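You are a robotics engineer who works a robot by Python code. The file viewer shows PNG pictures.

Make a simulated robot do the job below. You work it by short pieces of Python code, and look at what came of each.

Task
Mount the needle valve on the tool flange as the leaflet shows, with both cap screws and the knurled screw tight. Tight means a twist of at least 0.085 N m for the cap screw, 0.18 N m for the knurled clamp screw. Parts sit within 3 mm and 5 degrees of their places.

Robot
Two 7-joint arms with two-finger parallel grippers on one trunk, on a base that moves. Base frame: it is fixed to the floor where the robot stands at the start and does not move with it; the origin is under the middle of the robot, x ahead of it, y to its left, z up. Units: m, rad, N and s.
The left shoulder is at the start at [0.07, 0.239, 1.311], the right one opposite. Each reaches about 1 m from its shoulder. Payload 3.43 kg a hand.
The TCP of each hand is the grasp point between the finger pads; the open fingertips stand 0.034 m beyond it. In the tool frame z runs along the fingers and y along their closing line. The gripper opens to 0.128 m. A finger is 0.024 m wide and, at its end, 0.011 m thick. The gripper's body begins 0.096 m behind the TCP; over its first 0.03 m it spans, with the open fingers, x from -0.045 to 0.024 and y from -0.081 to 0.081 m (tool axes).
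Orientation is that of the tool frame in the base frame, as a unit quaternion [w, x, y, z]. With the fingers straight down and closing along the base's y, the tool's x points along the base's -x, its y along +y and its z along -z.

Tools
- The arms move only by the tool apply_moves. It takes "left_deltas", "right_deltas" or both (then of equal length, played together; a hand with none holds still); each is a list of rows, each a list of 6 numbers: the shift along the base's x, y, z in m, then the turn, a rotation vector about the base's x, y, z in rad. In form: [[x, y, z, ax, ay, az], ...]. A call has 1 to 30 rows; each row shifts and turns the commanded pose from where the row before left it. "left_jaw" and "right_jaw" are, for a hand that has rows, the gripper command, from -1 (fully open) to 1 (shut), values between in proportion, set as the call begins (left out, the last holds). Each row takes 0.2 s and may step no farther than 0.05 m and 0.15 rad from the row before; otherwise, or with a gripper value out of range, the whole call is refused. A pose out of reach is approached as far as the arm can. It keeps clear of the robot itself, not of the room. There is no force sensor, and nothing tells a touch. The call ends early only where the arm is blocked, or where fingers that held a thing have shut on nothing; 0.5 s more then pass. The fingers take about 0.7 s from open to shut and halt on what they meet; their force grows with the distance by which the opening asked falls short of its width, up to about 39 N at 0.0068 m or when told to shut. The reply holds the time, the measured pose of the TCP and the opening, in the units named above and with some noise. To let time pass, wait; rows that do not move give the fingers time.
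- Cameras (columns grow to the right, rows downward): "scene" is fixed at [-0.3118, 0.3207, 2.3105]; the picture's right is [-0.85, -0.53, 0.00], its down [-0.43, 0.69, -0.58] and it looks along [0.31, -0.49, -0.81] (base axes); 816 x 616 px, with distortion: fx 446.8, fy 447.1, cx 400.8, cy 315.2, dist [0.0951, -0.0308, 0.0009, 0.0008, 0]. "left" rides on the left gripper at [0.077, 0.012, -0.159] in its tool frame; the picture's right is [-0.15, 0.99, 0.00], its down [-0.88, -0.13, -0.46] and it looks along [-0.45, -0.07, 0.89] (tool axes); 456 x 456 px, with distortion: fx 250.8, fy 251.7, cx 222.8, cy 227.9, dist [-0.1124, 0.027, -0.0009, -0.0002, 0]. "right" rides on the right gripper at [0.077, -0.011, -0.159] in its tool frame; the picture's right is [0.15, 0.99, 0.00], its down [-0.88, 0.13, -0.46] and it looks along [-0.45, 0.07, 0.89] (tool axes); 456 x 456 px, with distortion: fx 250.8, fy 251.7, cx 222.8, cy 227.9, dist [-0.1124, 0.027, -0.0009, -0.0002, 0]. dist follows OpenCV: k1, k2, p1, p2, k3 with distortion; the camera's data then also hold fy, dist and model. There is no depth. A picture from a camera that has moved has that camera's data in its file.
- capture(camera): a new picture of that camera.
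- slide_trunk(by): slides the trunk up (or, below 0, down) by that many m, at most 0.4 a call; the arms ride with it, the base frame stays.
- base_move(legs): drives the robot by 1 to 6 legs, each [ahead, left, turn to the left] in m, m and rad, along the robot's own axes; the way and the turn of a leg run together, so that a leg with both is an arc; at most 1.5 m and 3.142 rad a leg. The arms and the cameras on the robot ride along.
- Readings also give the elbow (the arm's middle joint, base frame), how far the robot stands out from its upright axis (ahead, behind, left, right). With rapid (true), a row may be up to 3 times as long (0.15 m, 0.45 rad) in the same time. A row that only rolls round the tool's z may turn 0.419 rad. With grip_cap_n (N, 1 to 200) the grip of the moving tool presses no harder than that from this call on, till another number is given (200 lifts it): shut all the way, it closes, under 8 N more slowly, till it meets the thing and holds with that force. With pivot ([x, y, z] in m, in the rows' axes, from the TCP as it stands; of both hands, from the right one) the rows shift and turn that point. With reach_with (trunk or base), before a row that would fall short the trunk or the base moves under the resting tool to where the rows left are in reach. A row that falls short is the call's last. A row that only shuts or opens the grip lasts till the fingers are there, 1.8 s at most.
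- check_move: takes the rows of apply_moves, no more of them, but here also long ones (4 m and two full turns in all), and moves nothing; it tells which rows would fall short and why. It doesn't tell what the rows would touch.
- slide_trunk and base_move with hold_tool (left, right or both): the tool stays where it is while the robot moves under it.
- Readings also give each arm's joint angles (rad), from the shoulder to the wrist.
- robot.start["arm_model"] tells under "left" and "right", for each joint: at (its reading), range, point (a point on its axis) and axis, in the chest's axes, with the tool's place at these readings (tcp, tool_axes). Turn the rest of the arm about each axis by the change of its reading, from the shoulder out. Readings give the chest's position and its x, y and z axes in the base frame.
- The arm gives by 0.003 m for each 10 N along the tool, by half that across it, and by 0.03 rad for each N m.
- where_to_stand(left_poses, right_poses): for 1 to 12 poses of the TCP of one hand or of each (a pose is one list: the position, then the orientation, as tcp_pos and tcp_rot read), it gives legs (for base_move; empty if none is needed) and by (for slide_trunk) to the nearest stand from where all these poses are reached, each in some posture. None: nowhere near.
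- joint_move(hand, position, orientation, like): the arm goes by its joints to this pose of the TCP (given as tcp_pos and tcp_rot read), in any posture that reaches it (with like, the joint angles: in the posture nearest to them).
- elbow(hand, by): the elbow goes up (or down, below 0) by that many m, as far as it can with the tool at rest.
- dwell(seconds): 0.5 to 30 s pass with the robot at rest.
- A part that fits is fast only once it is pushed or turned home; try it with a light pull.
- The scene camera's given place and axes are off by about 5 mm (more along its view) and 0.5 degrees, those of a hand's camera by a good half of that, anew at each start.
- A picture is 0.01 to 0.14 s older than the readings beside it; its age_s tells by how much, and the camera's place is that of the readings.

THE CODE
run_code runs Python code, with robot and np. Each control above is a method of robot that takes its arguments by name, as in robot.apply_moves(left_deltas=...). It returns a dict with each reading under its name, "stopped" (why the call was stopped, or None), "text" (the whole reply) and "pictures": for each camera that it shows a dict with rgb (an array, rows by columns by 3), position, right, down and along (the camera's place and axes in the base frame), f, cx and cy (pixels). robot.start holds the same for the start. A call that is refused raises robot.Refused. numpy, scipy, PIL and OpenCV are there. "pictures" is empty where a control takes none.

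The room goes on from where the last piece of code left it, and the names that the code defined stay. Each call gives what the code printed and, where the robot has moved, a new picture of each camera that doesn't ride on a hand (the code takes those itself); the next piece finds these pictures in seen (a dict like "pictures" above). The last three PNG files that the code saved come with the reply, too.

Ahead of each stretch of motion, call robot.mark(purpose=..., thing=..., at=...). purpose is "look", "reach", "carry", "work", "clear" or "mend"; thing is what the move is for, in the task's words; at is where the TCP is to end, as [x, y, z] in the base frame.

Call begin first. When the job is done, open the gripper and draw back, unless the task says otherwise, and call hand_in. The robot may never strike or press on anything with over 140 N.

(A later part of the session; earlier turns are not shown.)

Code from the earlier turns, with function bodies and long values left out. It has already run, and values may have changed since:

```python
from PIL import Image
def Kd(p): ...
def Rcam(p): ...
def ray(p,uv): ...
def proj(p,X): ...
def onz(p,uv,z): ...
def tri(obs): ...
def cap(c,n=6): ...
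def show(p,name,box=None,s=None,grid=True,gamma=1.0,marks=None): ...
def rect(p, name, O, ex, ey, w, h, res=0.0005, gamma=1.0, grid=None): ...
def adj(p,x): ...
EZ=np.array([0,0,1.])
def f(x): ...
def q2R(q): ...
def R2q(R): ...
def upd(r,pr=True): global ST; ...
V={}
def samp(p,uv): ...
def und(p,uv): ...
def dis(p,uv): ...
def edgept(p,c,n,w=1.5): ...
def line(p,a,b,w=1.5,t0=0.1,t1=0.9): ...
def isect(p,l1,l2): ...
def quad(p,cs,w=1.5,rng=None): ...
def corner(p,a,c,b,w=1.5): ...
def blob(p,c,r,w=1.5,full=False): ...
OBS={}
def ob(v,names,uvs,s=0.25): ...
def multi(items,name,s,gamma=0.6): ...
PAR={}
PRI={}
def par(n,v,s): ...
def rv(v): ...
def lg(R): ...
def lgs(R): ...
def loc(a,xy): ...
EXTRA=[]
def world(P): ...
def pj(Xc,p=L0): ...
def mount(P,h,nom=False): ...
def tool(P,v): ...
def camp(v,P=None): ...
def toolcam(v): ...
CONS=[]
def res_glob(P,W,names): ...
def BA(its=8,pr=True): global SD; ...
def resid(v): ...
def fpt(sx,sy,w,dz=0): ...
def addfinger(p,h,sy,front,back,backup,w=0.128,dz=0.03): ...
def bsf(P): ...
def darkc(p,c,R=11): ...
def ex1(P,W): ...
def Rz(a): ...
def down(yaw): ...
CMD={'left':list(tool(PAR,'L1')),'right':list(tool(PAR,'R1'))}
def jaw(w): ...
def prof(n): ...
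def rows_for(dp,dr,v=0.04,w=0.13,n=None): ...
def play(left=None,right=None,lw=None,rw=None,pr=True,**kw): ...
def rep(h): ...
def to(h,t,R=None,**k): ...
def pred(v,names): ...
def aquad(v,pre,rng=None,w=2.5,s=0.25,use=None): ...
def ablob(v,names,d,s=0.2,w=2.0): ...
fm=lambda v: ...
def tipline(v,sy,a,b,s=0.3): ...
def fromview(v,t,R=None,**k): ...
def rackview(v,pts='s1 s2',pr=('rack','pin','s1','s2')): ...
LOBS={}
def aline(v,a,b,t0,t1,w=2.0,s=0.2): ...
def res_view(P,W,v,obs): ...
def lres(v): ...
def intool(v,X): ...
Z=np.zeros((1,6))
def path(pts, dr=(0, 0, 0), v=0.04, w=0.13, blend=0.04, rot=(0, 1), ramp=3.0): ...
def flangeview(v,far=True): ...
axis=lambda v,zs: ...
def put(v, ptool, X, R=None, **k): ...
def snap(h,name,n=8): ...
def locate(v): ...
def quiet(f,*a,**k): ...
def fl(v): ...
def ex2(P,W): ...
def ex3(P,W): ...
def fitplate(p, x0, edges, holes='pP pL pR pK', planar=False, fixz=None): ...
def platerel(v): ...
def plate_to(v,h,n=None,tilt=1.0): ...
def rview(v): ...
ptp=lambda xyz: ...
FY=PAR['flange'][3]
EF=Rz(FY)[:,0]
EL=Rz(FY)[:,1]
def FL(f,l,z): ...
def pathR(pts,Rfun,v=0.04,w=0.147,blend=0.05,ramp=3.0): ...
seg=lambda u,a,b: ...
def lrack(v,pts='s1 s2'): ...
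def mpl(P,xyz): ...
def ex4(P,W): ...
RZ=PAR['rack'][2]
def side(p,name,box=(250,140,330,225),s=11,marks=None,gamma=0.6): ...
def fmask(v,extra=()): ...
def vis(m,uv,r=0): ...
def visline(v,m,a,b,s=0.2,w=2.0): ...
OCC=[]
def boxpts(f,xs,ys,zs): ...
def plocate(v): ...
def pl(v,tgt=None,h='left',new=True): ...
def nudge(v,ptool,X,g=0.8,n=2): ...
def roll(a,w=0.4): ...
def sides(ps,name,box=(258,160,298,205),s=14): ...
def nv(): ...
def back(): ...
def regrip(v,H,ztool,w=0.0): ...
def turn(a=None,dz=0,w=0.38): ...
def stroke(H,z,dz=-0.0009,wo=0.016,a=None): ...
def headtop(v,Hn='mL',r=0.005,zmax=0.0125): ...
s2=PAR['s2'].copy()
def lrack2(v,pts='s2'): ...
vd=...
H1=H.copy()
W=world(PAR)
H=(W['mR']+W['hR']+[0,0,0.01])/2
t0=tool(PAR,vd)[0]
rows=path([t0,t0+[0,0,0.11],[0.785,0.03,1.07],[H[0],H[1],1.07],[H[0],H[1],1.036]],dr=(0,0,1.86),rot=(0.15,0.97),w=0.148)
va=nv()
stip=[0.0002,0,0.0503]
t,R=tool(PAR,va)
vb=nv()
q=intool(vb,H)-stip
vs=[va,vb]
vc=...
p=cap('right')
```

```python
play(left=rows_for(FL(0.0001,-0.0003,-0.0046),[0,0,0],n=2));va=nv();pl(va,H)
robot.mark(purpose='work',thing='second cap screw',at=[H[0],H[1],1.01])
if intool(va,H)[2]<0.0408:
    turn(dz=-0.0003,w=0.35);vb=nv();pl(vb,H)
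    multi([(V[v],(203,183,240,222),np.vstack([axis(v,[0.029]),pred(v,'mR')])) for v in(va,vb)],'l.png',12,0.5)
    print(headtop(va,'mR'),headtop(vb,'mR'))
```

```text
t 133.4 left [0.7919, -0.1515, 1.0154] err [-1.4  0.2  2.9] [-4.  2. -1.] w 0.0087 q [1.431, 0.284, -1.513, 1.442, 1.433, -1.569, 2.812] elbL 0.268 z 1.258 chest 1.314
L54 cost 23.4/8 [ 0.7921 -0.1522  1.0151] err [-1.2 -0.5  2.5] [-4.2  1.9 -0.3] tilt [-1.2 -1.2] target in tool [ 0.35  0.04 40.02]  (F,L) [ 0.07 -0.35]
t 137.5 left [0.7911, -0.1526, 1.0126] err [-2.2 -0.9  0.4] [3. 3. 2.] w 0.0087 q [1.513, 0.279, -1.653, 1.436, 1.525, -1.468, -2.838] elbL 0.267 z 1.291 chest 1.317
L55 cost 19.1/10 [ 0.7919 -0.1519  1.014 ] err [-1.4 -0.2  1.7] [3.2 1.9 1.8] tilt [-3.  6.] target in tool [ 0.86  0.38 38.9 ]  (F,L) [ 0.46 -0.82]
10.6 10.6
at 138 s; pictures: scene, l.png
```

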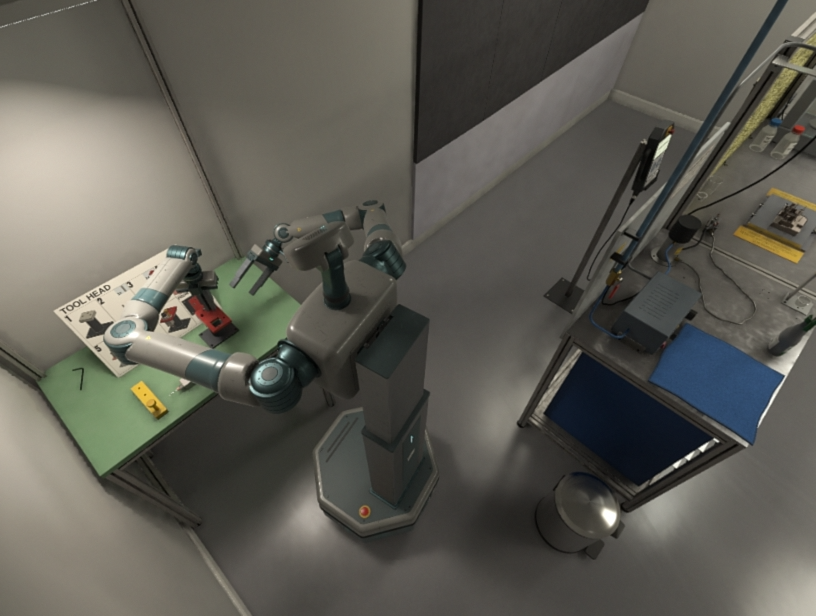

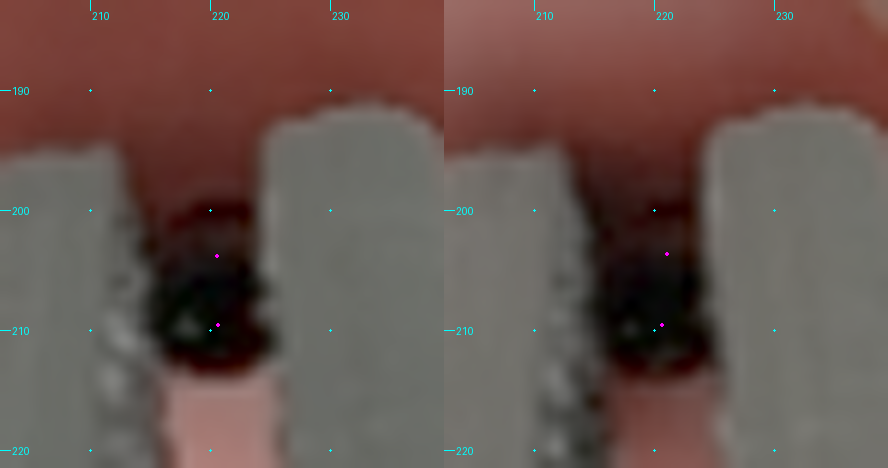

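```python
SIDE=[];S2=[]
def sideprof(p,n):
    print(np.round(samp(p,proj(camp('R13'),world(PAR)[n]+0.002*EF+np.arange(-0.004,0.016,0.001)[:,None]*EZ)).sum(1)))
for z in(0.0382,0.0373):
    S2.append(stroke(H,z));print([headtop(v,'mR') for v in S2[-1]]);sideprof(SIDE[-1],'mR')
sides(SIDE[-3:],'r.png',(254,170,284,205),13)
```

```text
L56 cost 26.7/8 [ 0.7933 -0.152   1.013 ] err [ 0.  -0.3  0.8] [1.2 5.6 1.7] tilt [-5.   4.2] target in tool [ 0.58  1.18 38.  ]  (F,L) [-0.93 -0.93]
L57 cost 34.2/8 [ 0.7917 -0.152   1.0117] err [-0.8  0.2 -0.8] [1.6 5.3 3. ] tilt [-4.7  4.5] target in tool [ 0.8  -0.44 36.62]  (F,L) [ 0.67 -0.62]
t 147.1 left [0.791, -0.153, 1.0121] err [-1.5 -0.8  0.6] [-0. -5. -1.] w 0.0085 q [1.518, 0.281, -1.658, 1.445, 1.525, -1.461, -2.84] elbL 0.271 z 1.287 chest 1.315
L58 cost 17.9/12 [ 0.7917 -0.1522  1.012 ] err [-0.8 -0.   0.5] [-0.3 -4.2 -0.8] tilt [3.1 2.5] target in tool [ 0.5   0.15 36.94]  (F,L) [ 0.3  -0.42]
[10.5, 9.7, 9.8]
[114. 113. 109.  89.  55.  50.  50.  31.   5.   2.   5.   9.  24.  45.  58.  61.  66.  72.  92.  94.]
L59 cost 16.2/8 [ 0.7918 -0.1521  1.0114] err [-0.7  0.  -0.2] [-4.6 -0.5  1.6] tilt [ 1.2 -1.7] target in tool [ 0.4  -0.12 36.33]  (F,L) [ 0.25 -0.34]
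L60 cost 26.5/8 [ 0.792  -0.1528  1.0109] err [-0.6 -0.4 -1.6] [-2.   2.   2.4] tilt [-1.3  1. ] target in tool [-0.2  -0.08 35.89]  (F,L) [0.01 0.22]
t 156.7 left [0.7916, -0.1515, 1.0113] err [-1.   1.  -0.3] [ 3. -2. -4.] w 0.0086 q [1.511, 0.278, -1.653, 1.442, 1.52, -1.468, -2.841] elbL 0.268 z 1.285 chest 1.315
L61 cost 18.5/10 [ 0.792  -0.1524  1.0105] err [-0.6  0.  -1.1] [ 2.3 -2.5 -3.2] tilt [1.4 5.1] target in tool [ 0.23  0.27 35.49]  (F,L) [ 0.01 -0.36]
[9.4, 8.4, 9.2]
[108.  90.  82.  70.  42.  31.  20.   5.   5.   6.   6.  19.  55.  96. 105.  86.  81.  89.  86.  80.]
at 157 s; pictures: scene, r.png
```

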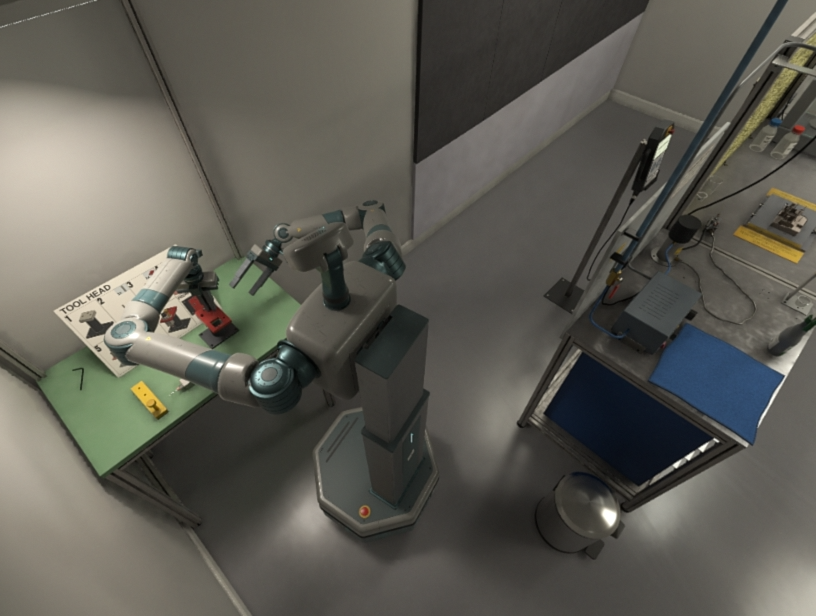

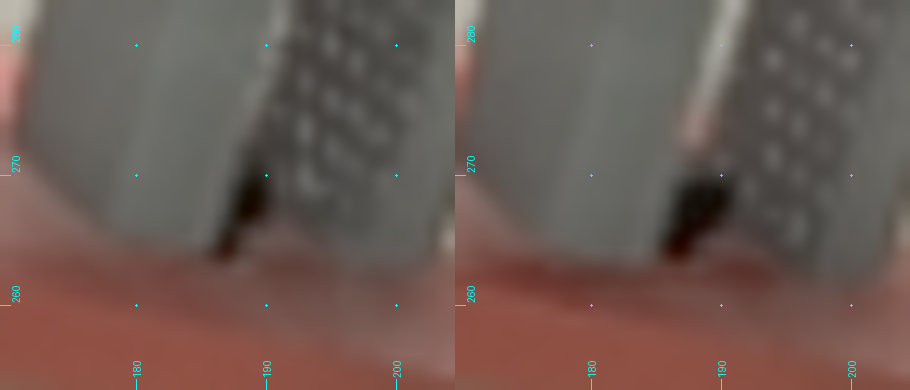

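```python
for z,dz in((0.0363,-0.0009),(0.0357,-0.0009),(0.0352,-0.0006)):
    S2.append(stroke(H,z,dz));print([headtop(v,'mR') for v in S2[-1]]);sideprof(SIDE[-1],'mR')
sides(SIDE[-4:],'r.png',(256,176,280,200),14)
```

```text
L62 cost 14.9/8 [ 0.7913 -0.1529  1.011 ] err [-1.4 -0.4 -0.6] [6.4 0.5 0.1] tilt [0.2 9.3] target in tool [ 0.14 -0.74 35.93]  (F,L) [0.75 0.1 ]
L63 cost 20.5/8 [ 0.7917 -0.1537  1.0109] err [-1.4 -1.2 -1.1] [-1.6 -3.3  2.9] tilt [4.  1.3] target in tool [-1.04 -0.29 35.83]  (F,L) [-0.05  1.08]
t 167.0 left [0.793, -0.1521, 1.0104] err [-0.1  0.4 -0.7] [-0. -5.  4.] w 0.009 q [1.504, 0.279, -1.655, 1.442, 1.51, -1.459, -2.84] elbL 0.271 z 1.290 chest 1.317
L64 cost 18.6/12 [ 0.7925 -0.1528  1.0101] err [-0.7 -0.3 -1. ] [-0.3 -5.1  3.8] tilt [4.  2.5] target in tool [-0.47  0.39 35.07]  (F,L) [-0.61 -0.02]
[8.2, 7.2, 8.0]
[121. 107.  93.  73.  42.  16.   5.   7.   7.   6.  16.  42.  72.  80.  81.  93. 108. 105.  93.  89.]
L65 cost 20.0/8 [ 0.7921 -0.1533  1.01  ] err [-1.  -0.8 -1. ] [-3.7  5.5 -0.3] tilt [-4.9 -0.7] target in tool [-0.71 -0.13 34.99]  (F,L) [-0.1   0.72]
L66 cost 32.5/8 [ 0.7923 -0.1534  1.0098] err [-0.9 -1.5 -1.9] [-3.9  5.4  0.3] tilt [-4.7 -0.9] target in tool [-0.89  0.03 34.81]  (F,L) [-0.31  0.84]
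t 176.4 left [0.7931, -0.1527, 1.0105] err [-0.1 -0.7 -0.4] [-2. -4. -1.] w 0.0084 q [1.51, 0.279, -1.656, 1.442, 1.518, -1.459, -2.836] elbL 0.270 z 1.287 chest 1.316
L67 cost 13.8/12 [ 0.7927 -0.1531  1.0099] err [-0.5 -1.1 -1. ] [-1.6 -4.  -0.4] tilt [2.9 1.2] target in tool [-0.86  0.32 34.88]  (F,L) [-0.87  0.27]
[7.2, 6.3, 7.3]
[100.  80.  61.  47.  25.  11.   4.   2.   2.   3.  16.  43.  70.  79.  90. 104.  97.  79.  75.  82.]
L68 cost 26.4/8 [ 0.7924 -0.1527  1.0102] err [-0.8 -0.7 -0.6] [-1.8  2.3  3.5] tilt [-1.6  1.2] target in tool [-0.1   0.28 35.21]  (F,L) [-0.3 -0. ]
L69 cost 27.9/8 [ 0.7917 -0.1526  1.0097] err [-1.2 -0.6 -1.1] [-1.5  1.9  3.8] tilt [-1.3  1.5] target in tool [ 0.1  -0.32 34.7 ]  (F,L) [0.34 0.01]
t 185.9 left [0.792, -0.1524, 1.0103] err [-1.  -0.5  0. ] [ 3. -2.  2.] w 0.0089 q [1.506, 0.279, -1.649, 1.44, 1.513, -1.47, -2.84] elbL 0.268 z 1.287 chest 1.316
L70 cost 11.8/12 [ 0.7922 -0.1525  1.0101] err [-0.8 -0.5 -0.2] [ 2.9 -2.6  2.1] tilt [1.5 5.7] target in tool [ 0.1   0.34 35.05]  (F,L) [-0.13 -0.33]
[6.6, 6.3, 6.0]
[103.  89.  87.  65.  19.   8.   7.   6.  25.  81. 132. 136.  91.  69.  72.  78.  74.  67.  72.  85.]
at 186 s; pictures: scene, r.png
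```

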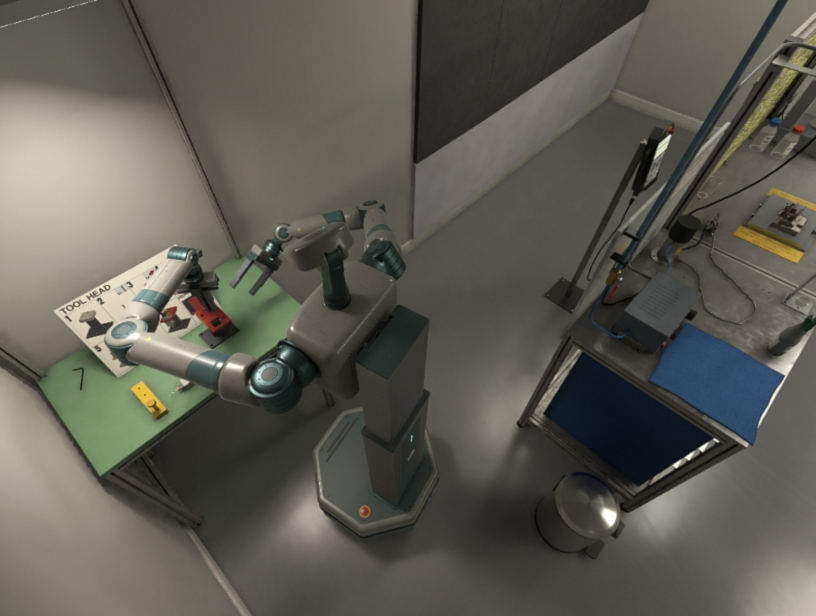

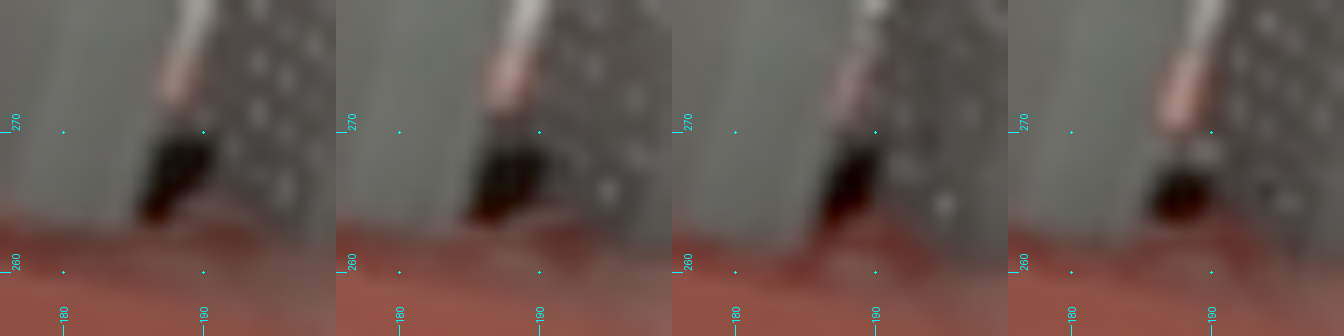

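```python
S2.append(stroke(H,0.0350,-0.0002));print([headtop(v,'mR') for v in S2[-1]]);sideprof(SIDE[-1],'mR')
play(left=Z,lw=0.016,pr=False);v=nv();pl(v,H);print(headtop(v,'mR'));rep('left')
sides(SIDE[-3:],'r.png',(256,176,280,200),14)
def topview(v,X,r=0.008,res=0.00005,gain=None):
    c=rect(camp(v),None,X+r*EF+r*EL,-EL,-EF,2*r,2*r,res);m=c.mean(2);n=len(m)//2;lo,hi=np.percentile(m[n-80:n+80,n-80:n+80],[0.5,99.5])
    return np.clip((m-lo)/(hi-lo),0,1)**0.7*255
def strip(ims,name):Image.fromarray(np.hstack(ims).astype(np.uint8)).save(name)
X=world(PAR)['mR']+[0,0,0.006]
strip([topview(u,X) for u in(S2[-3][0],S2[-2][0],S2[-1][0],v)],'l.png')
```

```text
L71 cost 10.9/8 [ 0.7913 -0.1526  1.0101] err [-1.7 -0.6 -0.2] [2.1 1.6 2.4] tilt [-1.   5.1] target in tool [ 0.26 -0.71 35.03]  (F,L) [ 0.76 -0.02]
L72 cost 27.2/8 [ 0.792  -0.1532  1.0101] err [-1.4 -1.2 -0.1] [-1.9 -0.9  3.5] tilt [1.5 1.1] target in tool [-0.62  0.   35.1 ]  (F,L) [-0.2   0.59]
t 195.6 left [0.792, -0.1528, 1.0108] err [-1.5 -0.7  0.8] [4. 0. 2.] w 0.009 q [1.503, 0.276, -1.653, 1.435, 1.513, -1.466, -2.841] elbL 0.269 z 1.286 chest 1.317
L73 cost 14.2/12 [ 0.7923 -0.1526  1.0102] err [-1.2 -0.5  0.2] [ 3.8 -0.6  2.2] tilt [-0.5  6.6] target in tool [ 0.02  0.35 35.21]  (F,L) [-0.2  -0.29]
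[6.2, 5.3, 6.3]
[114.  98.  76.  42.  13.   6.   5.   5.  12.  28.  41.  69.  88.  72.  62.  66.  70.  70.  71.  72.]
L74 cost 21.6/12 [ 0.7924 -0.1523  1.01  ] err [-1.1 -0.2 -0.1] [ 4.4 -0.5  2.1] tilt [-0.6  7.2] target in tool [ 0.18  0.62 34.93]  (F,L) [-0.24 -0.6 ]
6.0
t 196.4 left [0.7922, -0.1531, 1.0109] err [-1.3 -1.   0.9] [4. 0. 2.] w 0.0156 q [1.503, 0.276, -1.653, 1.433, 1.515, -1.468, -2.843] elbL 0.269 z 1.286 chest 1.317
at 196 s; pictures: scene, r.png, l.png
```

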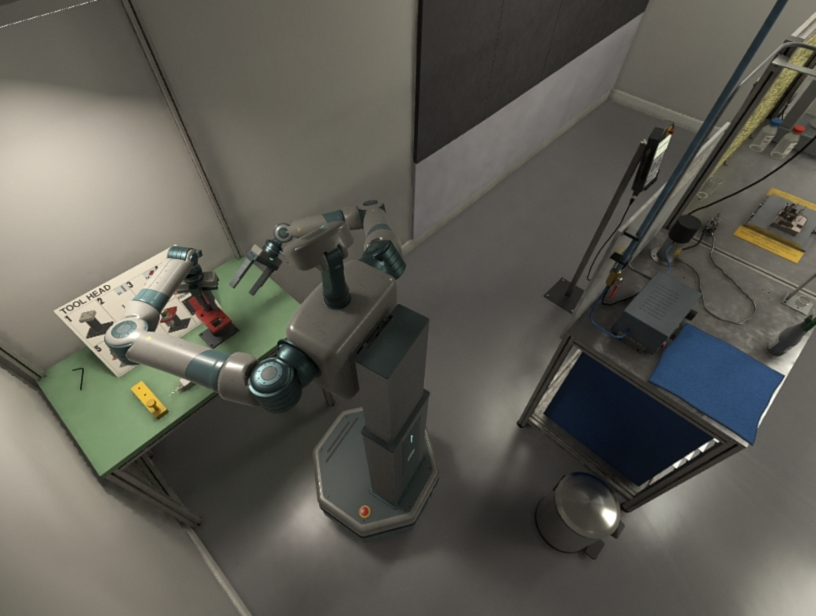

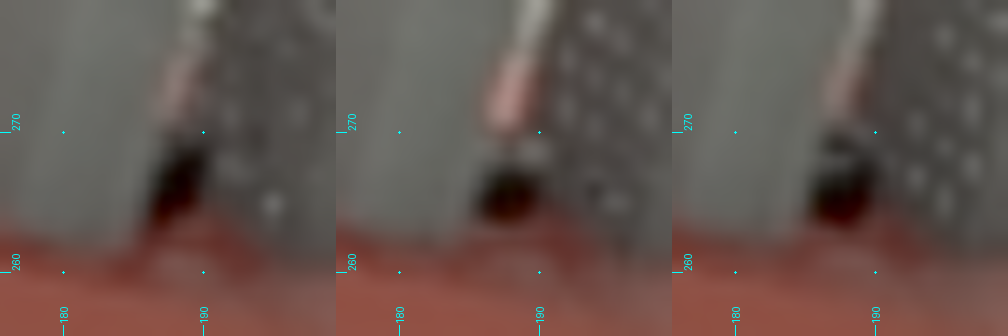

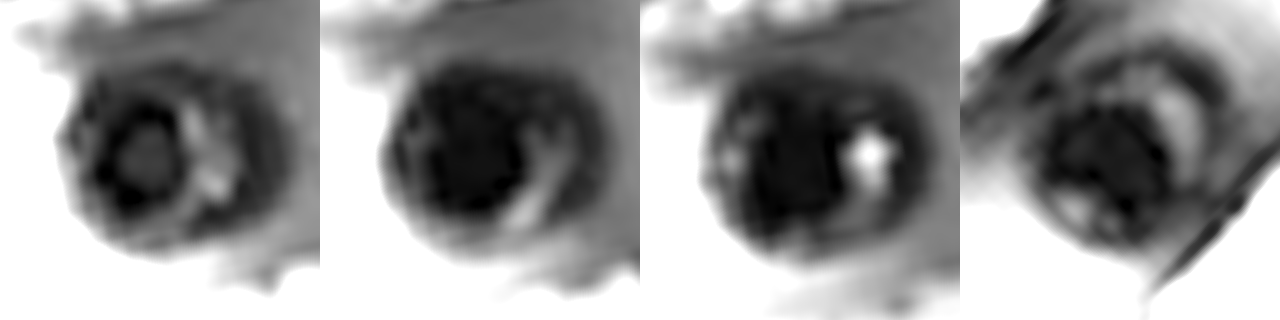

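```python
H2=H.copy();H=H1.copy()
robot.mark(purpose='reach',thing='first cap screw',at=[H[0],H[1],1.01])
t0=tool(PAR,v)[0];t1=np.array([H[0],H[1],H[2]+0.0365])-0.0005*EL
rows=path([t0,t0+[0,0,0.018],t1+[0,0,0.017],t1],dr=(0,0,3.6),w=0.149,blend=0.009,ramp=1.5);print(len(rows))
play(left=rows,lw=0.017);va=nv();pl(va,H);print(headtop(va))
play(left=nudge(va,[0,0,0.0350],H,g=0.7,n=1),pr=False);vb=nv();pl(vb,H);print(headtop(vb))
multi([(V[u],(203,190,240,225),np.vstack([axis(u,[0.029]),pred(u,'mL')])) for u in(va,vb)],'l.png',14,0.5)
```

```text
25
t 201.9 left [0.7993, -0.114, 1.0117] err [-2.  -0.3  0.1] [ 4. -0.  3.] w 0.0156 q [1.501, 0.353, -1.623, 1.463, 1.51, -1.485, 0.707] elbL 0.298 z 1.282 chest 1.311
L75 cost 40.8/8 [ 0.7987 -0.1142  1.0118] err [-2.6 -0.5  0.1] [3.7 0.9 3.9] tilt [1.3 1.7] target in tool [-1.12  1.26 36.72]  (F,L) [1.34 1.02]
3.6
L76 cost 43.5/8 [ 0.7996 -0.1133  1.0103] err [-2.8 -0.1  0.4] [2.4 2.8 2.3] tilt [-0.5  0.4] target in tool [-0.77  0.14 35.21]  (F,L) [ 0.78 -0.01]
4.1
at 203 s; pictures: scene, l.png
```

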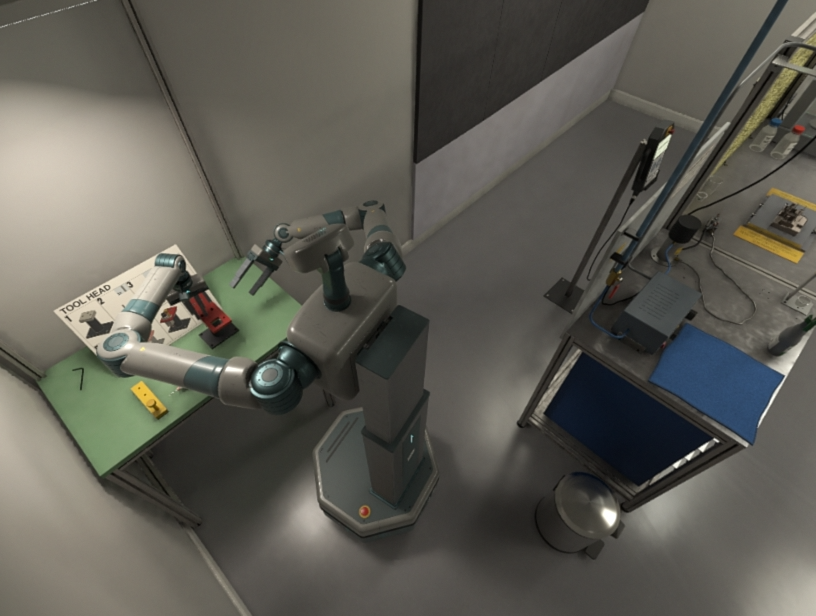

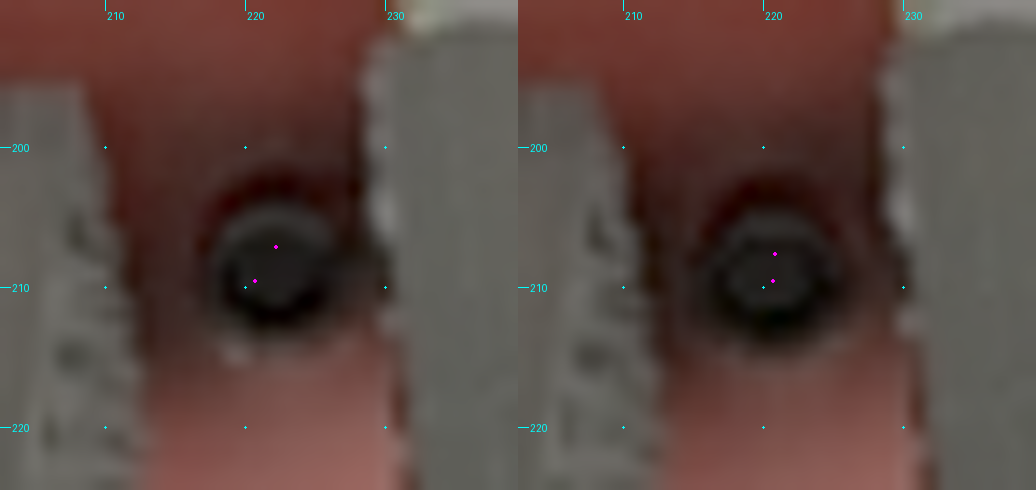

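```python
robot.mark(purpose='work',thing='first cap screw',at=[H[0],H[1],1.01])
play(left=Z,lw=0.0);vc=nv();pl(vc,H)
turn(dz=-0.0001,w=0.33);vd=nv();pl(vd,H);print(headtop(vd))
robot.mark(purpose='clear',thing='first cap screw',at=[H[0],H[1],1.04])
play(left=Z,lw=0.017);ve=nv();pl(ve,H);print(headtop(ve))
# refit the plate's pose, now that it is screwed down
par('mp0',PAR['mp'].copy(),[0.002,0.002,0.003,0.02]);PRI['mp0']=PRI['mp']
def ex5(P,W):
    Q=dict(P);Q['mp']=P['mp0'];W2={};ex4(Q,W2)
    for n in W2:W[n+'0']=W2[n]
EXTRA.append(ex5);CONS.append(lambda P,W:(P['mp0'][2]-0.010)/0.0002)
ren=lambda n:n+'0' if n[0] in'mu' else n
for u in('R12','R13','L23','L24','L25'):
    LOBS[u]={(ren(k[0]),ren(k[1]))+k[2:]:x for k,x in LOBS[u].items()}
    for k in[k for k in OBS if k[0]==u]:OBS[(u,ren(k[1]))]=OBS.pop(k)
ALLV=dict(V)
for u in list(V):
    if u[0]=='L' and int(u[1:])>25 and u not in('L51','L70','L74','L76',ve):del V[u]
# silhouettes: take the lower edge where the camera is outside the plate
def ex6(P,W):
    for n in('FL','FR','NL','NR'):W['u'+n]=W['m'+n]-[0,0,P['th'][0]]
EXTRA.append(ex6)
def plocate(v):
    for it,w in enumerate((2.5,1.2)):
        LOBS[v]={};W=world(PAR);c=camp(v);m=fmask(v,OCC);cen=(W['mFL']+W['mNR'])/2
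        for a,b in(('mFL','mFR'),('mFR','mNR'),('mNR','mNL'),('mNL','mFL')):
            n=(W[a]+W[b])/2-cen;n/=np.linalg.norm(n);out=(c['position']-W[a])@n
            if out<0.004:visline(v,m,a,b,0.2,w)
            elif a in('mFR','mNR'):visline(v,m,'u'+a[1:],'u'+b[1:],0.4,w)
            else:visline(v,m,a,b,0.3+out*25,w)
        m2=fmask(v,OCC+[boxpts(lambda q:mpl(PAR,q),(-.033,.089),(-.033,.043),(0,-.01)),boxpts(lambda q:mpl(PAR,q),(-.033,.033),(-.033,.033),(0,-.03)),boxpts(lambda q:mpl(PAR,q),(-.022,.022),(-.022,.022),(0,-.13))])
        for n in('bNL','bNR','bFL','bFR'):
            OBS.pop((v,n),None)
            if vis(m2,pred(v,n)[0],2):
                try:quiet(ablob,v,n,0.0095,0.3)
                except Exception:pass
        cost=locate(v)
    return cost
for it in range(2):
    for u in('L51','L70','L74','L76',ve):plocate(u)
    BA(8,['mp','mp0','flange','mleft','valve','plate','pw','win','kn'] if it else [])
for u in('L51','L70','L74','L76',ve):lres(u)
show(V['L76'],'l.png',(100,40,340,290),4,gamma=0.7,marks=pred('L76','mFL mFR mNL mNR mL mR mP mK bNL bNR bFL bFR oFL oFR oNL oNR'))
```

```text
t 203.1 left [0.8004, -0.1133, 1.0114] err [-1.9 -0.1  1.5] [2. 4. 1.] w 0.0083 q [1.497, 0.353, -1.623, 1.452, 1.51, -1.485, 0.698] elbL 0.298 z 1.279 chest 1.311
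L77 cost 21.1/6 [ 0.7999 -0.1134  1.0109] err [-2.4 -0.2  1. ] [3.  4.7 2.6] tilt [-2.4  1. ] target in tool [-0.46  0.08 35.89]  (F,L) [ 0.47 -0.01]
t 206.3 left [0.8011, -0.1138, 1.0108] err [-1.2 -0.6  1. ] [4. 0. 9.] w 0.0086 q [1.513, 0.347, -1.653, 1.45, 1.524, -1.468, -2.841] elbL 0.295 z 1.286 chest 1.314
L78 cost 16.0/6 [ 0.8013 -0.1143  1.0101] err [-1.1 -1.1  0.3] [4.1 0.1 9.2] tilt [-1.4  6.9] target in tool [-1.11  0.24 35.06]  (F,L) [-1.06  0.42]
6.7
t 207.1 left [0.8013, -0.1133, 1.0109] err [-1.  -0.1  1.1] [4. 0. 7.] w 0.0168 q [1.513, 0.346, -1.651, 1.449, 1.525, -1.47, -2.843] elbL 0.294 z 1.290 chest 1.314
L79 cost 14.6/8 [ 0.8015 -0.1134  1.0102] err [-0.9 -0.2  0.4] [4.5 0.7 7.7] tilt [-2.   7.3] target in tool [-0.53  1.   35.15]  (F,L) [-1.01 -0.53]
5.2
cost 575.9 n 1501 dof 1126 it 2
cost 575.1 n 1501 dof 1126 it 1
mp [ 0.0002 -0.0003  0.0101 -0.0088] +- [0.21 0.18 0.17 1.18]
mp0 [ 0.0003 -0.0004  0.0101  0.0007] +- [0.2  0.17 0.17 1.14]
flange [ 0.7961 -0.1328  0.9651 -0.2087  0.0319  0.0321  0.0321  0.02    0.02    0.    ] +- [0.14 0.11 0.47 0.75 0.08 0.13 0.05 0.06 0.19 0.2 ]
mleft [-0.0004 -0.0002  0.0034 -0.0078  0.0016 -0.002 ] +- [0.25 0.2  0.5  0.64 0.83 0.71]
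valve [ 0.7207  0.0596  0.8721 -0.2064  0.0166  0.0372] +- [0.15 0.18 0.49 1.36 0.03 0.12]
plate [ 0.6186 -0.3343  0.8484 -0.0698  0.0318  0.0884  0.0422  0.02    0.0203  0.06    0.0292] +- [0.24 0.22 0.63 1.31 0.1  0.15 0.1  0.07 0.1  0.15 0.13]
pw [0.032] +- [0.09]
win [0.0598 0.0006 0.0175 0.017 ] +- [0.24 0.18 0.2  0.16]
kn [0.7287 0.203  0.9132] +- [0.32 0.28 1.24]
L51 lines [-1.2  1.   0.8  0.2 -0.3 -0.2 -0.2  0.3]
L70 lines [ 0.8  1.  -0.4  0.3  0.3  0.6  0.8 -0.4  0.2  0.1]
L74 lines [ 0.8 -0.5 -0.1  0.1  0.1 -0.   0.5 -0.1  0.8 -1.   0.  -0.2]
L76 lines [ 0.1  0.2 -0.5  0.5  0.  -0.6]
L79 lines [-0.2  0.2  0.3  0.3 -0.1  0.5 -0.7 -0.4]
at 207 s; pictures: scene, l.png
```

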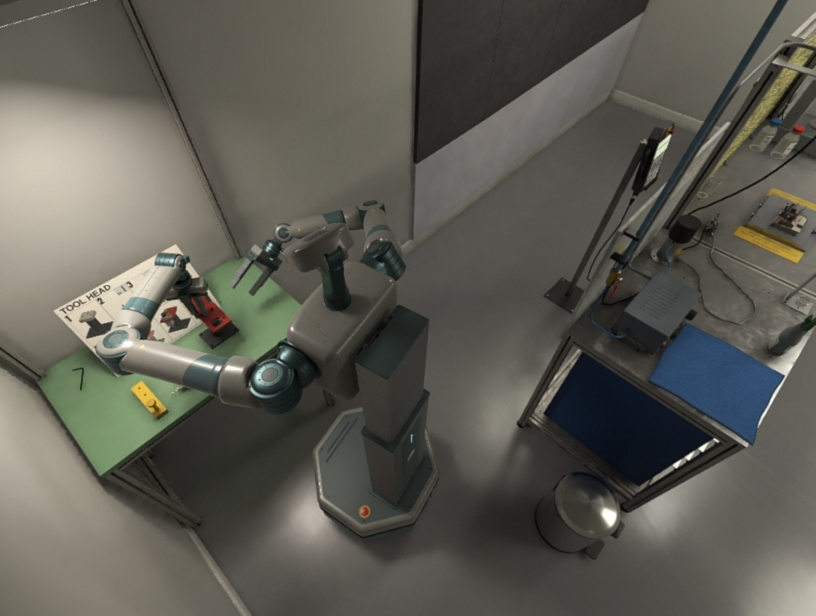

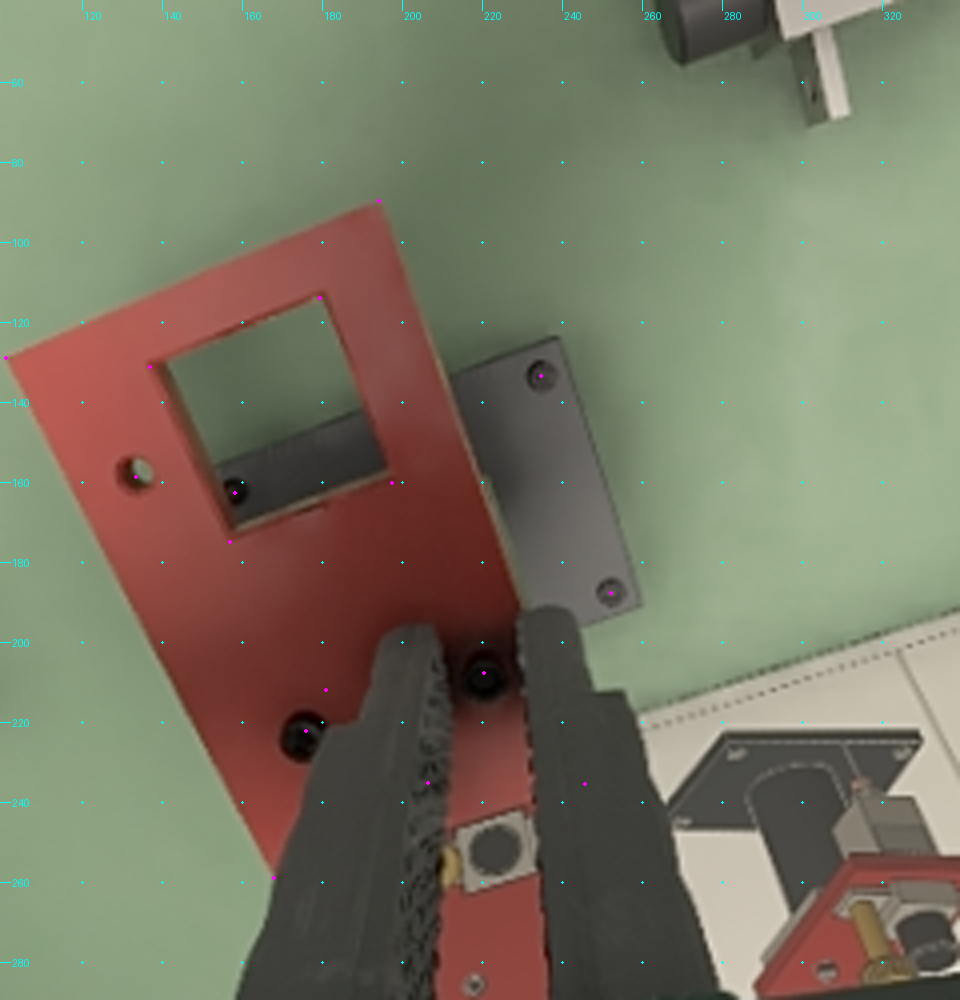

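```python
def ex7(P,W):
    W['aL']=W['hL']+[0,0,0.01];W['aR']=W['hR']+[0,0,0.01]
EXTRA.append(ex7)
keep=dict(V);V.update(ALLV)
for name,us,n in(('1 start',['L31','L34','L37','L40','L43'],'aL'),('1 end',['L29','L33','L36','L39','L42','L45','L78'],'aL'),('1 end open',['L30','L46','L79'],'aL'),
    ('2 start',['L56','L59','L62','L65','L68','L71'],'aR'),('2 end',['L55','L58','L61','L64','L67','L70','L73'],'aR'),('2 end open',['L74'],'aR')):
    cs=[round(plocate(u)) for u in us];print(name,[headtop(u,n) for u in us],cs)
for a,b in(('L27','L29'),('L32','L33'),('L35','L36'),('L38','L39'),('L41','L42'),('L44','L45'),('L77','L78'),('L54','L55'),('L57','L58'),('L60','L61'),('L63','L64'),('L66','L67'),('L69','L70'),('L72','L73')):
    plocate(a);print(a,b,round(1000*(tool(PAR,a)[0][2]-tool(PAR,b)[0][2]),2),end='; ')
for u in list(V):
    if u not in keep:del V[u]
```

```text
1 start [10.4, 9.3, 8.5, 8.8, 6.7] [27, 40, 37, 50, 37]
1 end [10.0, 8.4, 8.2, 7.3, 6.4, 5.5, 5.9] [16, 17, 24, 16, 10, 10, 4]
1 end open [10.2, 5.8, 4.7] [19, 7, 5]
2 start [9.9, 8.7, 7.5, 6.5, 6.2, 5.5] [23, 18, 17, 14, 12, 11]
2 end [9.8, 8.8, 8.1, 6.8, 6.1, 5.0, 5.3] [15, 11, 12, 11, 10, 6, 8]
2 end open [5.1] [10]
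L27 L29 0.93; L32 L33 1.38; L35 L36 0.98; L38 L39 1.05; L41 L42 1.74; L44 L45 0.81; L77 L78 0.37; L54 L55 1.07; L57 L58 0.65; L60 L61 0.7; L63 L64 0.64; L66 L67 0.07; L69 L70 0.19; L72 L73 0.06;
at 207 s; pictures: none, as the robot has not moved
```

```python
VY=PAR['valve'][3];VG=loc(PAR['valve'],(0,0.008));print(VG)
t0=tool(PAR,'L79')[0];Rs=CMD['left'][1];dr=lg(down(VY-np.pi/2)@Rs.T);print(dr)
robot.mark(purpose='reach',thing='needle valve',at=[VG[0],VG[1],0.879])
rows=path([t0,t0+[0,0,0.045],[VG[0]+0.01,VG[1]-0.02,1.04],[VG[0],VG[1],0.945]],dr=dr,rot=(0.06,0.95),w=0.149,blend=0.05);print(len(rows),robot.check_move(left_deltas=rows.tolist())['text'])
play(left=rows,lw=0.06)
va=nv();snap('left',va);aquad(va,'v',[(0.3,0.9),(.1,.9),(.1,.7),(.1,.9)],w=2.5,s=0.35);print(locate(va),tool(PAR,va)[0],intool(va,VG));resid(va)
show(V[va],'l.png',(100,60,340,290),4,gamma=0.8,marks=pred(va,'vNR vNL vFL vFR'))
p=cap('right',16);print(np.round(samp(p,proj(camp('R13'),world(PAR)['mL0']+0.003*EF+np.arange(-0.004,0.016,0.001)[:,None]*EZ)).sum(1)))
R15=snap('right','R15',16);ablob('R15','bNR bFR bNL',0.008,0.3);locate('R15')
for a,b,u0,u1 in[('mFL','mNL',.35,.97),('mFR','mNR',.03,.97),('mNL','mNR',.1,.9),('uFR','uNR',.6,.97)]:aline('R15',a,b,u0,u1)
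print(locate('R15'));W=world(PAR);c=camp('R15')
mk=[]
for n in('aL','aR'):
    d=W[n]-c['position'];d[2]=0;d/=np.linalg.norm(d);e=np.cross(EZ,d)
    mk+=[W[n]-0.005*d,W[n]+0.005*d+0.006*EZ]+[W[n]+s*0.005*e+z*EZ for s in(-1,1) for z in(0,0.006)]
    print(n,np.round(samp(R15,proj(c,W[n]+np.arange(-0.004,0.012,0.001)[:,None]*EZ)).sum(1)))
side(R15,'r.png',(256,168,286,205),26,marks=proj(c,mk))
```

```text
[0.7224 0.0674 0.8721]
[-0.0002 -0.0037  2.1788]
19 every row is in reach
t 211.9 left [0.7214, 0.0668, 0.9445] err [-1.8 -0.7  0.2] [2. 4. 4.] w 0.0602 q [1.424, 0.787, -1.703, 1.81, 1.412, -1.368, -0.726] elbL 0.438 z 1.256 chest 1.309
29.31729242248204 [0.7214 0.0678 0.9437] [-0.0002  0.0013  0.0717]
L80 d [ 0.   1.  -0.8 -0.4 -0.6  0.1] {'vNR': (-0.23, 0.0), 'vNL': (0.67, 3.07), 'vFL': (-0.01, -1.49), 'vFR': (-0.18, -0.33)}
[438. 447. 411. 262. 128.  73.  52.  52.  81. 150. 275. 402. 443. 440. 437. 437. 440. 444. 447. 453.]
R15 bNR [171.52 137.83] off [1.02 0.99] dia 7.0 8.8 36
R15 bFR [168.62 190.55] off [0.95 0.66] dia 6.7 8.8 31
R15 bNL [213.41 134.92] off [0.79 0.91] dia 6.4 8.7 36
12.374415305683412
aL [445. 457. 399. 251. 108.  41.  31.  51. 128. 194. 208. 311. 426. 443. 437. 439.]
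aR [418. 423. 402. 241.  78.  33.  34.  57. 126. 198. 196. 284. 411. 438. 441. 444.]
at 212 s; pictures: scene, l.png, r.png
```

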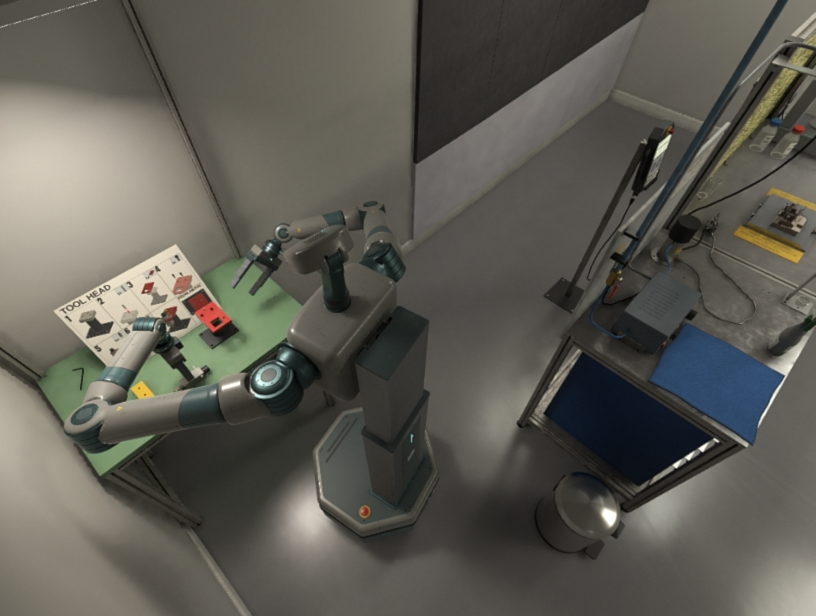

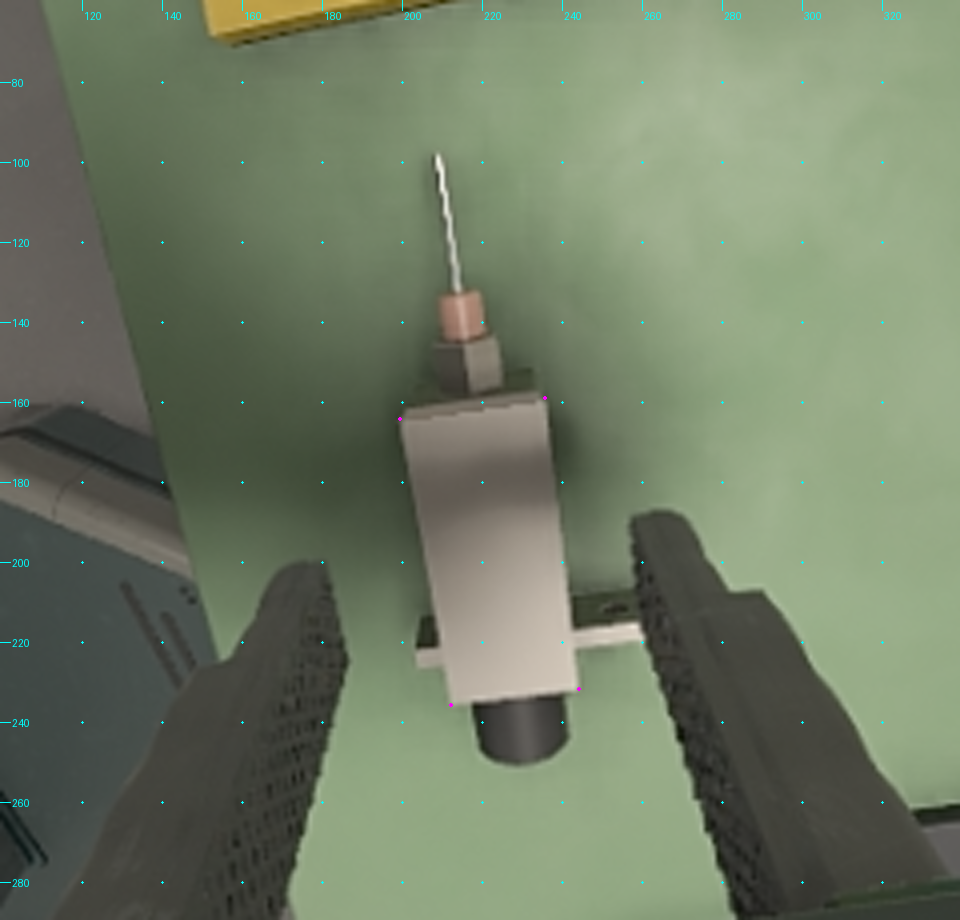

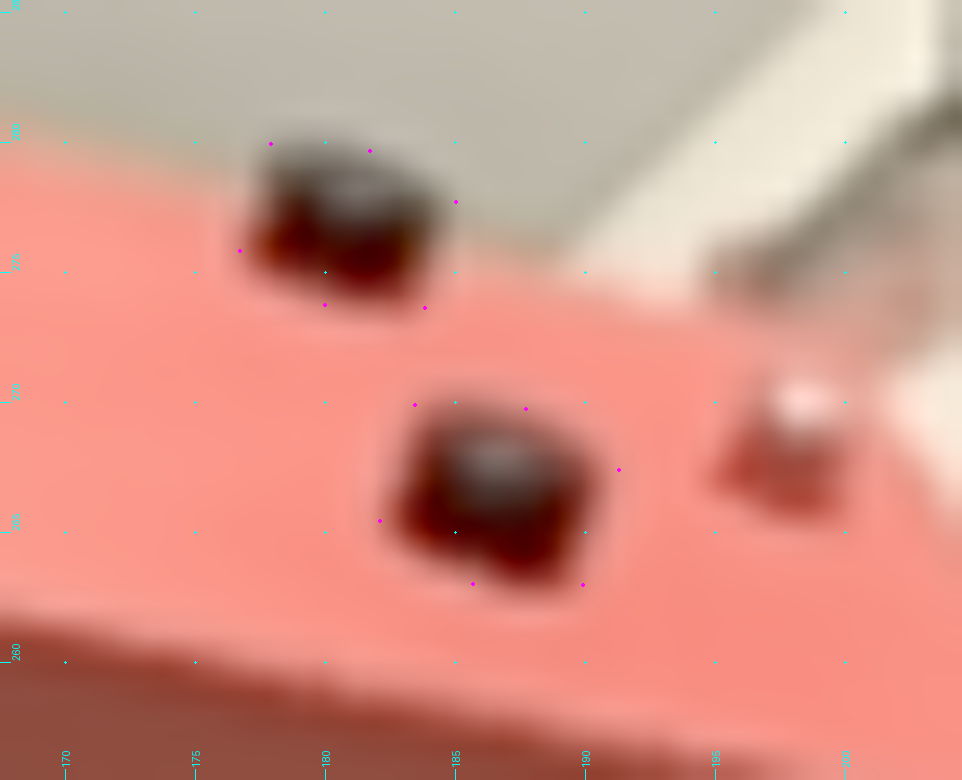

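```python
play(left=fromview(va,[VG[0],VG[1],0.880],down(VY-np.pi/2),n=6),lw=0.05)
vb=nv();snap('left',vb)
for w in(2.5,1.5):
    aline(vb,'vNR','vNL',0.62,0.92,w);aline(vb,'vFR','vFL',0.62,0.92,w);aline(vb,'vNR','vFR',0.1,0.9,w);c=locate(vb)
q=intool(vb,VG);print(c,q)
if abs(q[1])<0.002:
    play(left=Z,lw=0.0);vc=nv();snap('left',vc)
    multi([(V[u],(160,60,290,290),pred(vb,'vNR vNL vFL vFR')) for u in(vb,vc)],'l.png',4,0.8)
```

```text
t 213.7 left [0.7231, 0.0666, 0.8799] err [-1.1 -0.5 -0.7] [-2.  1.  2.] w 0.05 q [1.323, 0.756, -1.738, 1.735, 1.323, -1.267, -0.747] elbL 0.429 z 1.224 chest 1.311
10.302048109441477 [-0.0001 -0.0005  0.0075]
t 214.2 left [0.7228, 0.0666, 0.8798] err [-1.4 -0.5 -0.8] [-2.  1.  1.] w 0.0322 q [1.323, 0.756, -1.738, 1.737, 1.323, -1.267, -0.749] elbL 0.429 z 1.224 chest 1.311
at 214 s; pictures: scene, l.png
```

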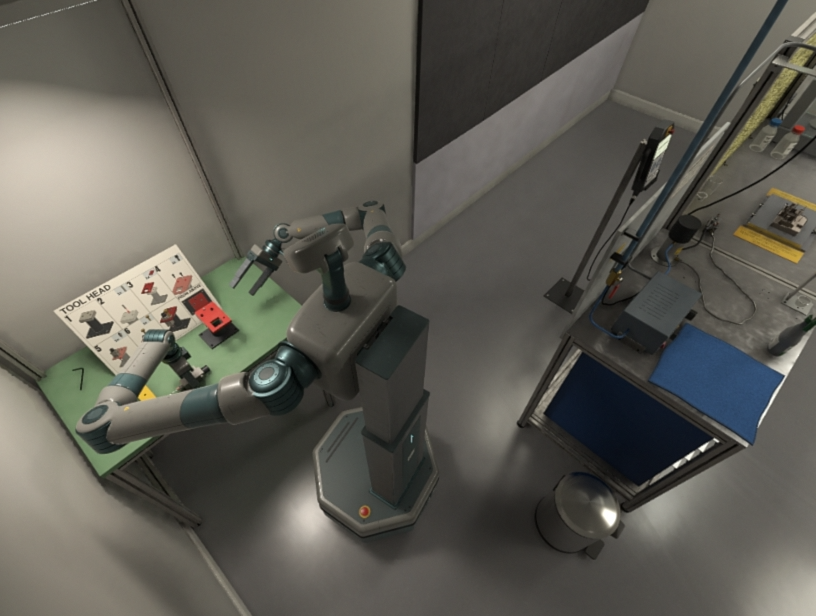

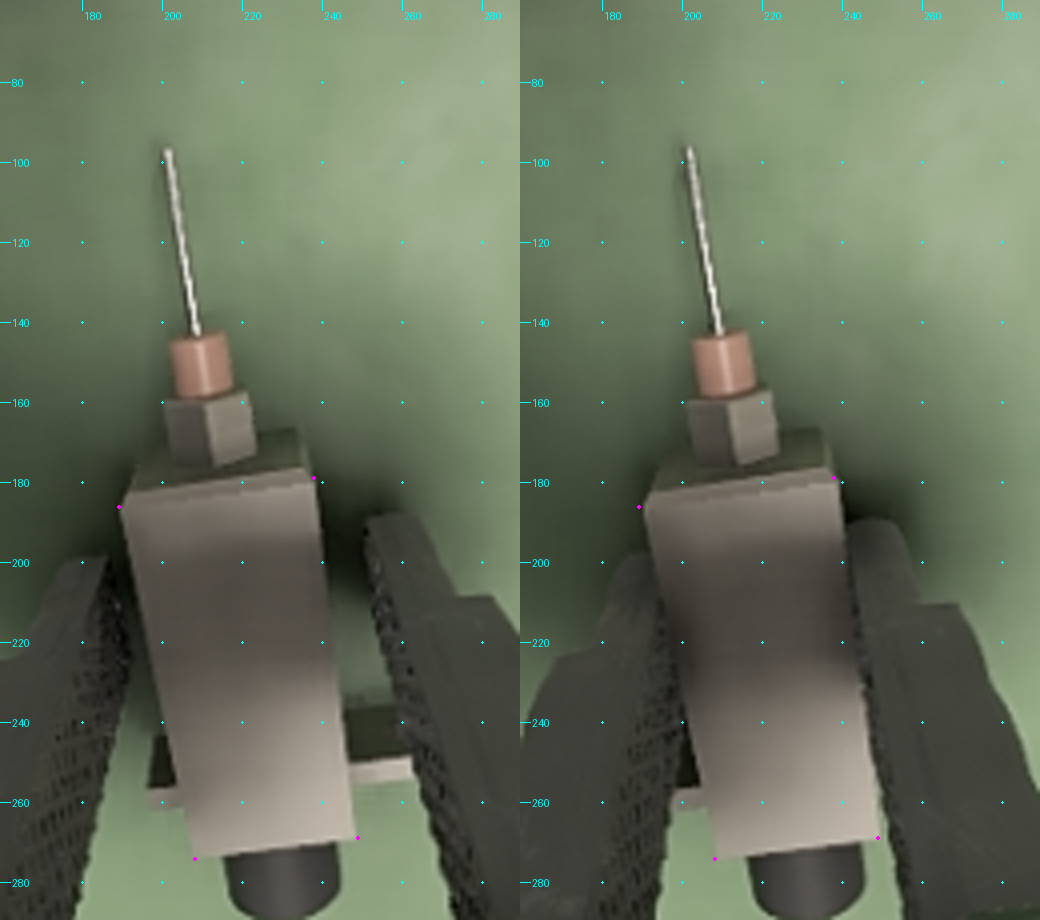

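```python
VL=np.array([-0.0453,0,0.024])
HO=FL(0.725,0.04,1.14)
RLh=rv(-EF*np.radians(30))@down(FY-np.pi/2);RRh=rv(EF*np.radians(60))@down(FY)
print(RLh[:,0],RRh[:,2])
tL=HO-RLh@VL;tR=HO-RRh@[0,0,0.023+0.06];print(tL,tR)
t0=tool(PAR,vb)[0];Rs=CMD['left'][1];dr=lg(RLh@Rs.T)
lrows=pathR([t0,t0+[0,0,0.2],tL],lambda u:rv(dr*seg(u,0.25,1))@Rs,blend=0.09,v=0.035)
t0r=tool(PAR,'R15')[0];rrows=rows_for(tR-t0r,lg(RRh@CMD['right'][1].T),n=len(lrows))
print(len(lrows),robot.check_move(left_deltas=lrows.tolist(),right_deltas=rrows.tolist())['text'])
robot.mark(purpose='carry',thing='needle valve',at=tL.tolist())
play(left=lrows,right=rrows,rw=0.058)
va=nv();snap('left',va);R16=snap('right','R16')
t,R=tool(PAR,va)
VB=[[x,y,z] for x in(0,0.0745) for y in(-.0165,.0165) for z in(-.0165,.0165)]
show(R16,'r.png',(130,110,330,290),5,gamma=0.7,marks=proj(camp('R16'),[t+R@(VL+b) for b in VB]))
show(V[va],'l.png',(100,60,340,320),4,gamma=0.7,marks=proj(toolcam(va),[VL+b for b in VB]))
```

```text
[ 0.1799  0.8471 -0.5   ] [ 0.1799  0.8471 -0.5   ]
[ 0.7281 -0.0613  1.1381] [ 0.7026 -0.1818  1.1815]
12 every row is in reach
t 217.1 left [0.7294, -0.0618, 1.1393] err [-0.  -0.1  0.2] [-1.  3. -3.] w 0.0322 q [1.546, 0.737, -1.435, 1.749, 1.939, -1.316, -0.798] elbL 0.425 z 1.307 chest 1.310
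t 217.1 right [0.7033, -0.1814, 1.1825] err [-1.3  0.3  1.8] [-4.  6. -5.] w 0.0577 q [1.325, 0.74, -1.264, 2.072, -1.585, 0.738, -1.662] elbL -0.560 z 1.236 chest 1.310
at 217 s; pictures: scene, r.png, l.png
```

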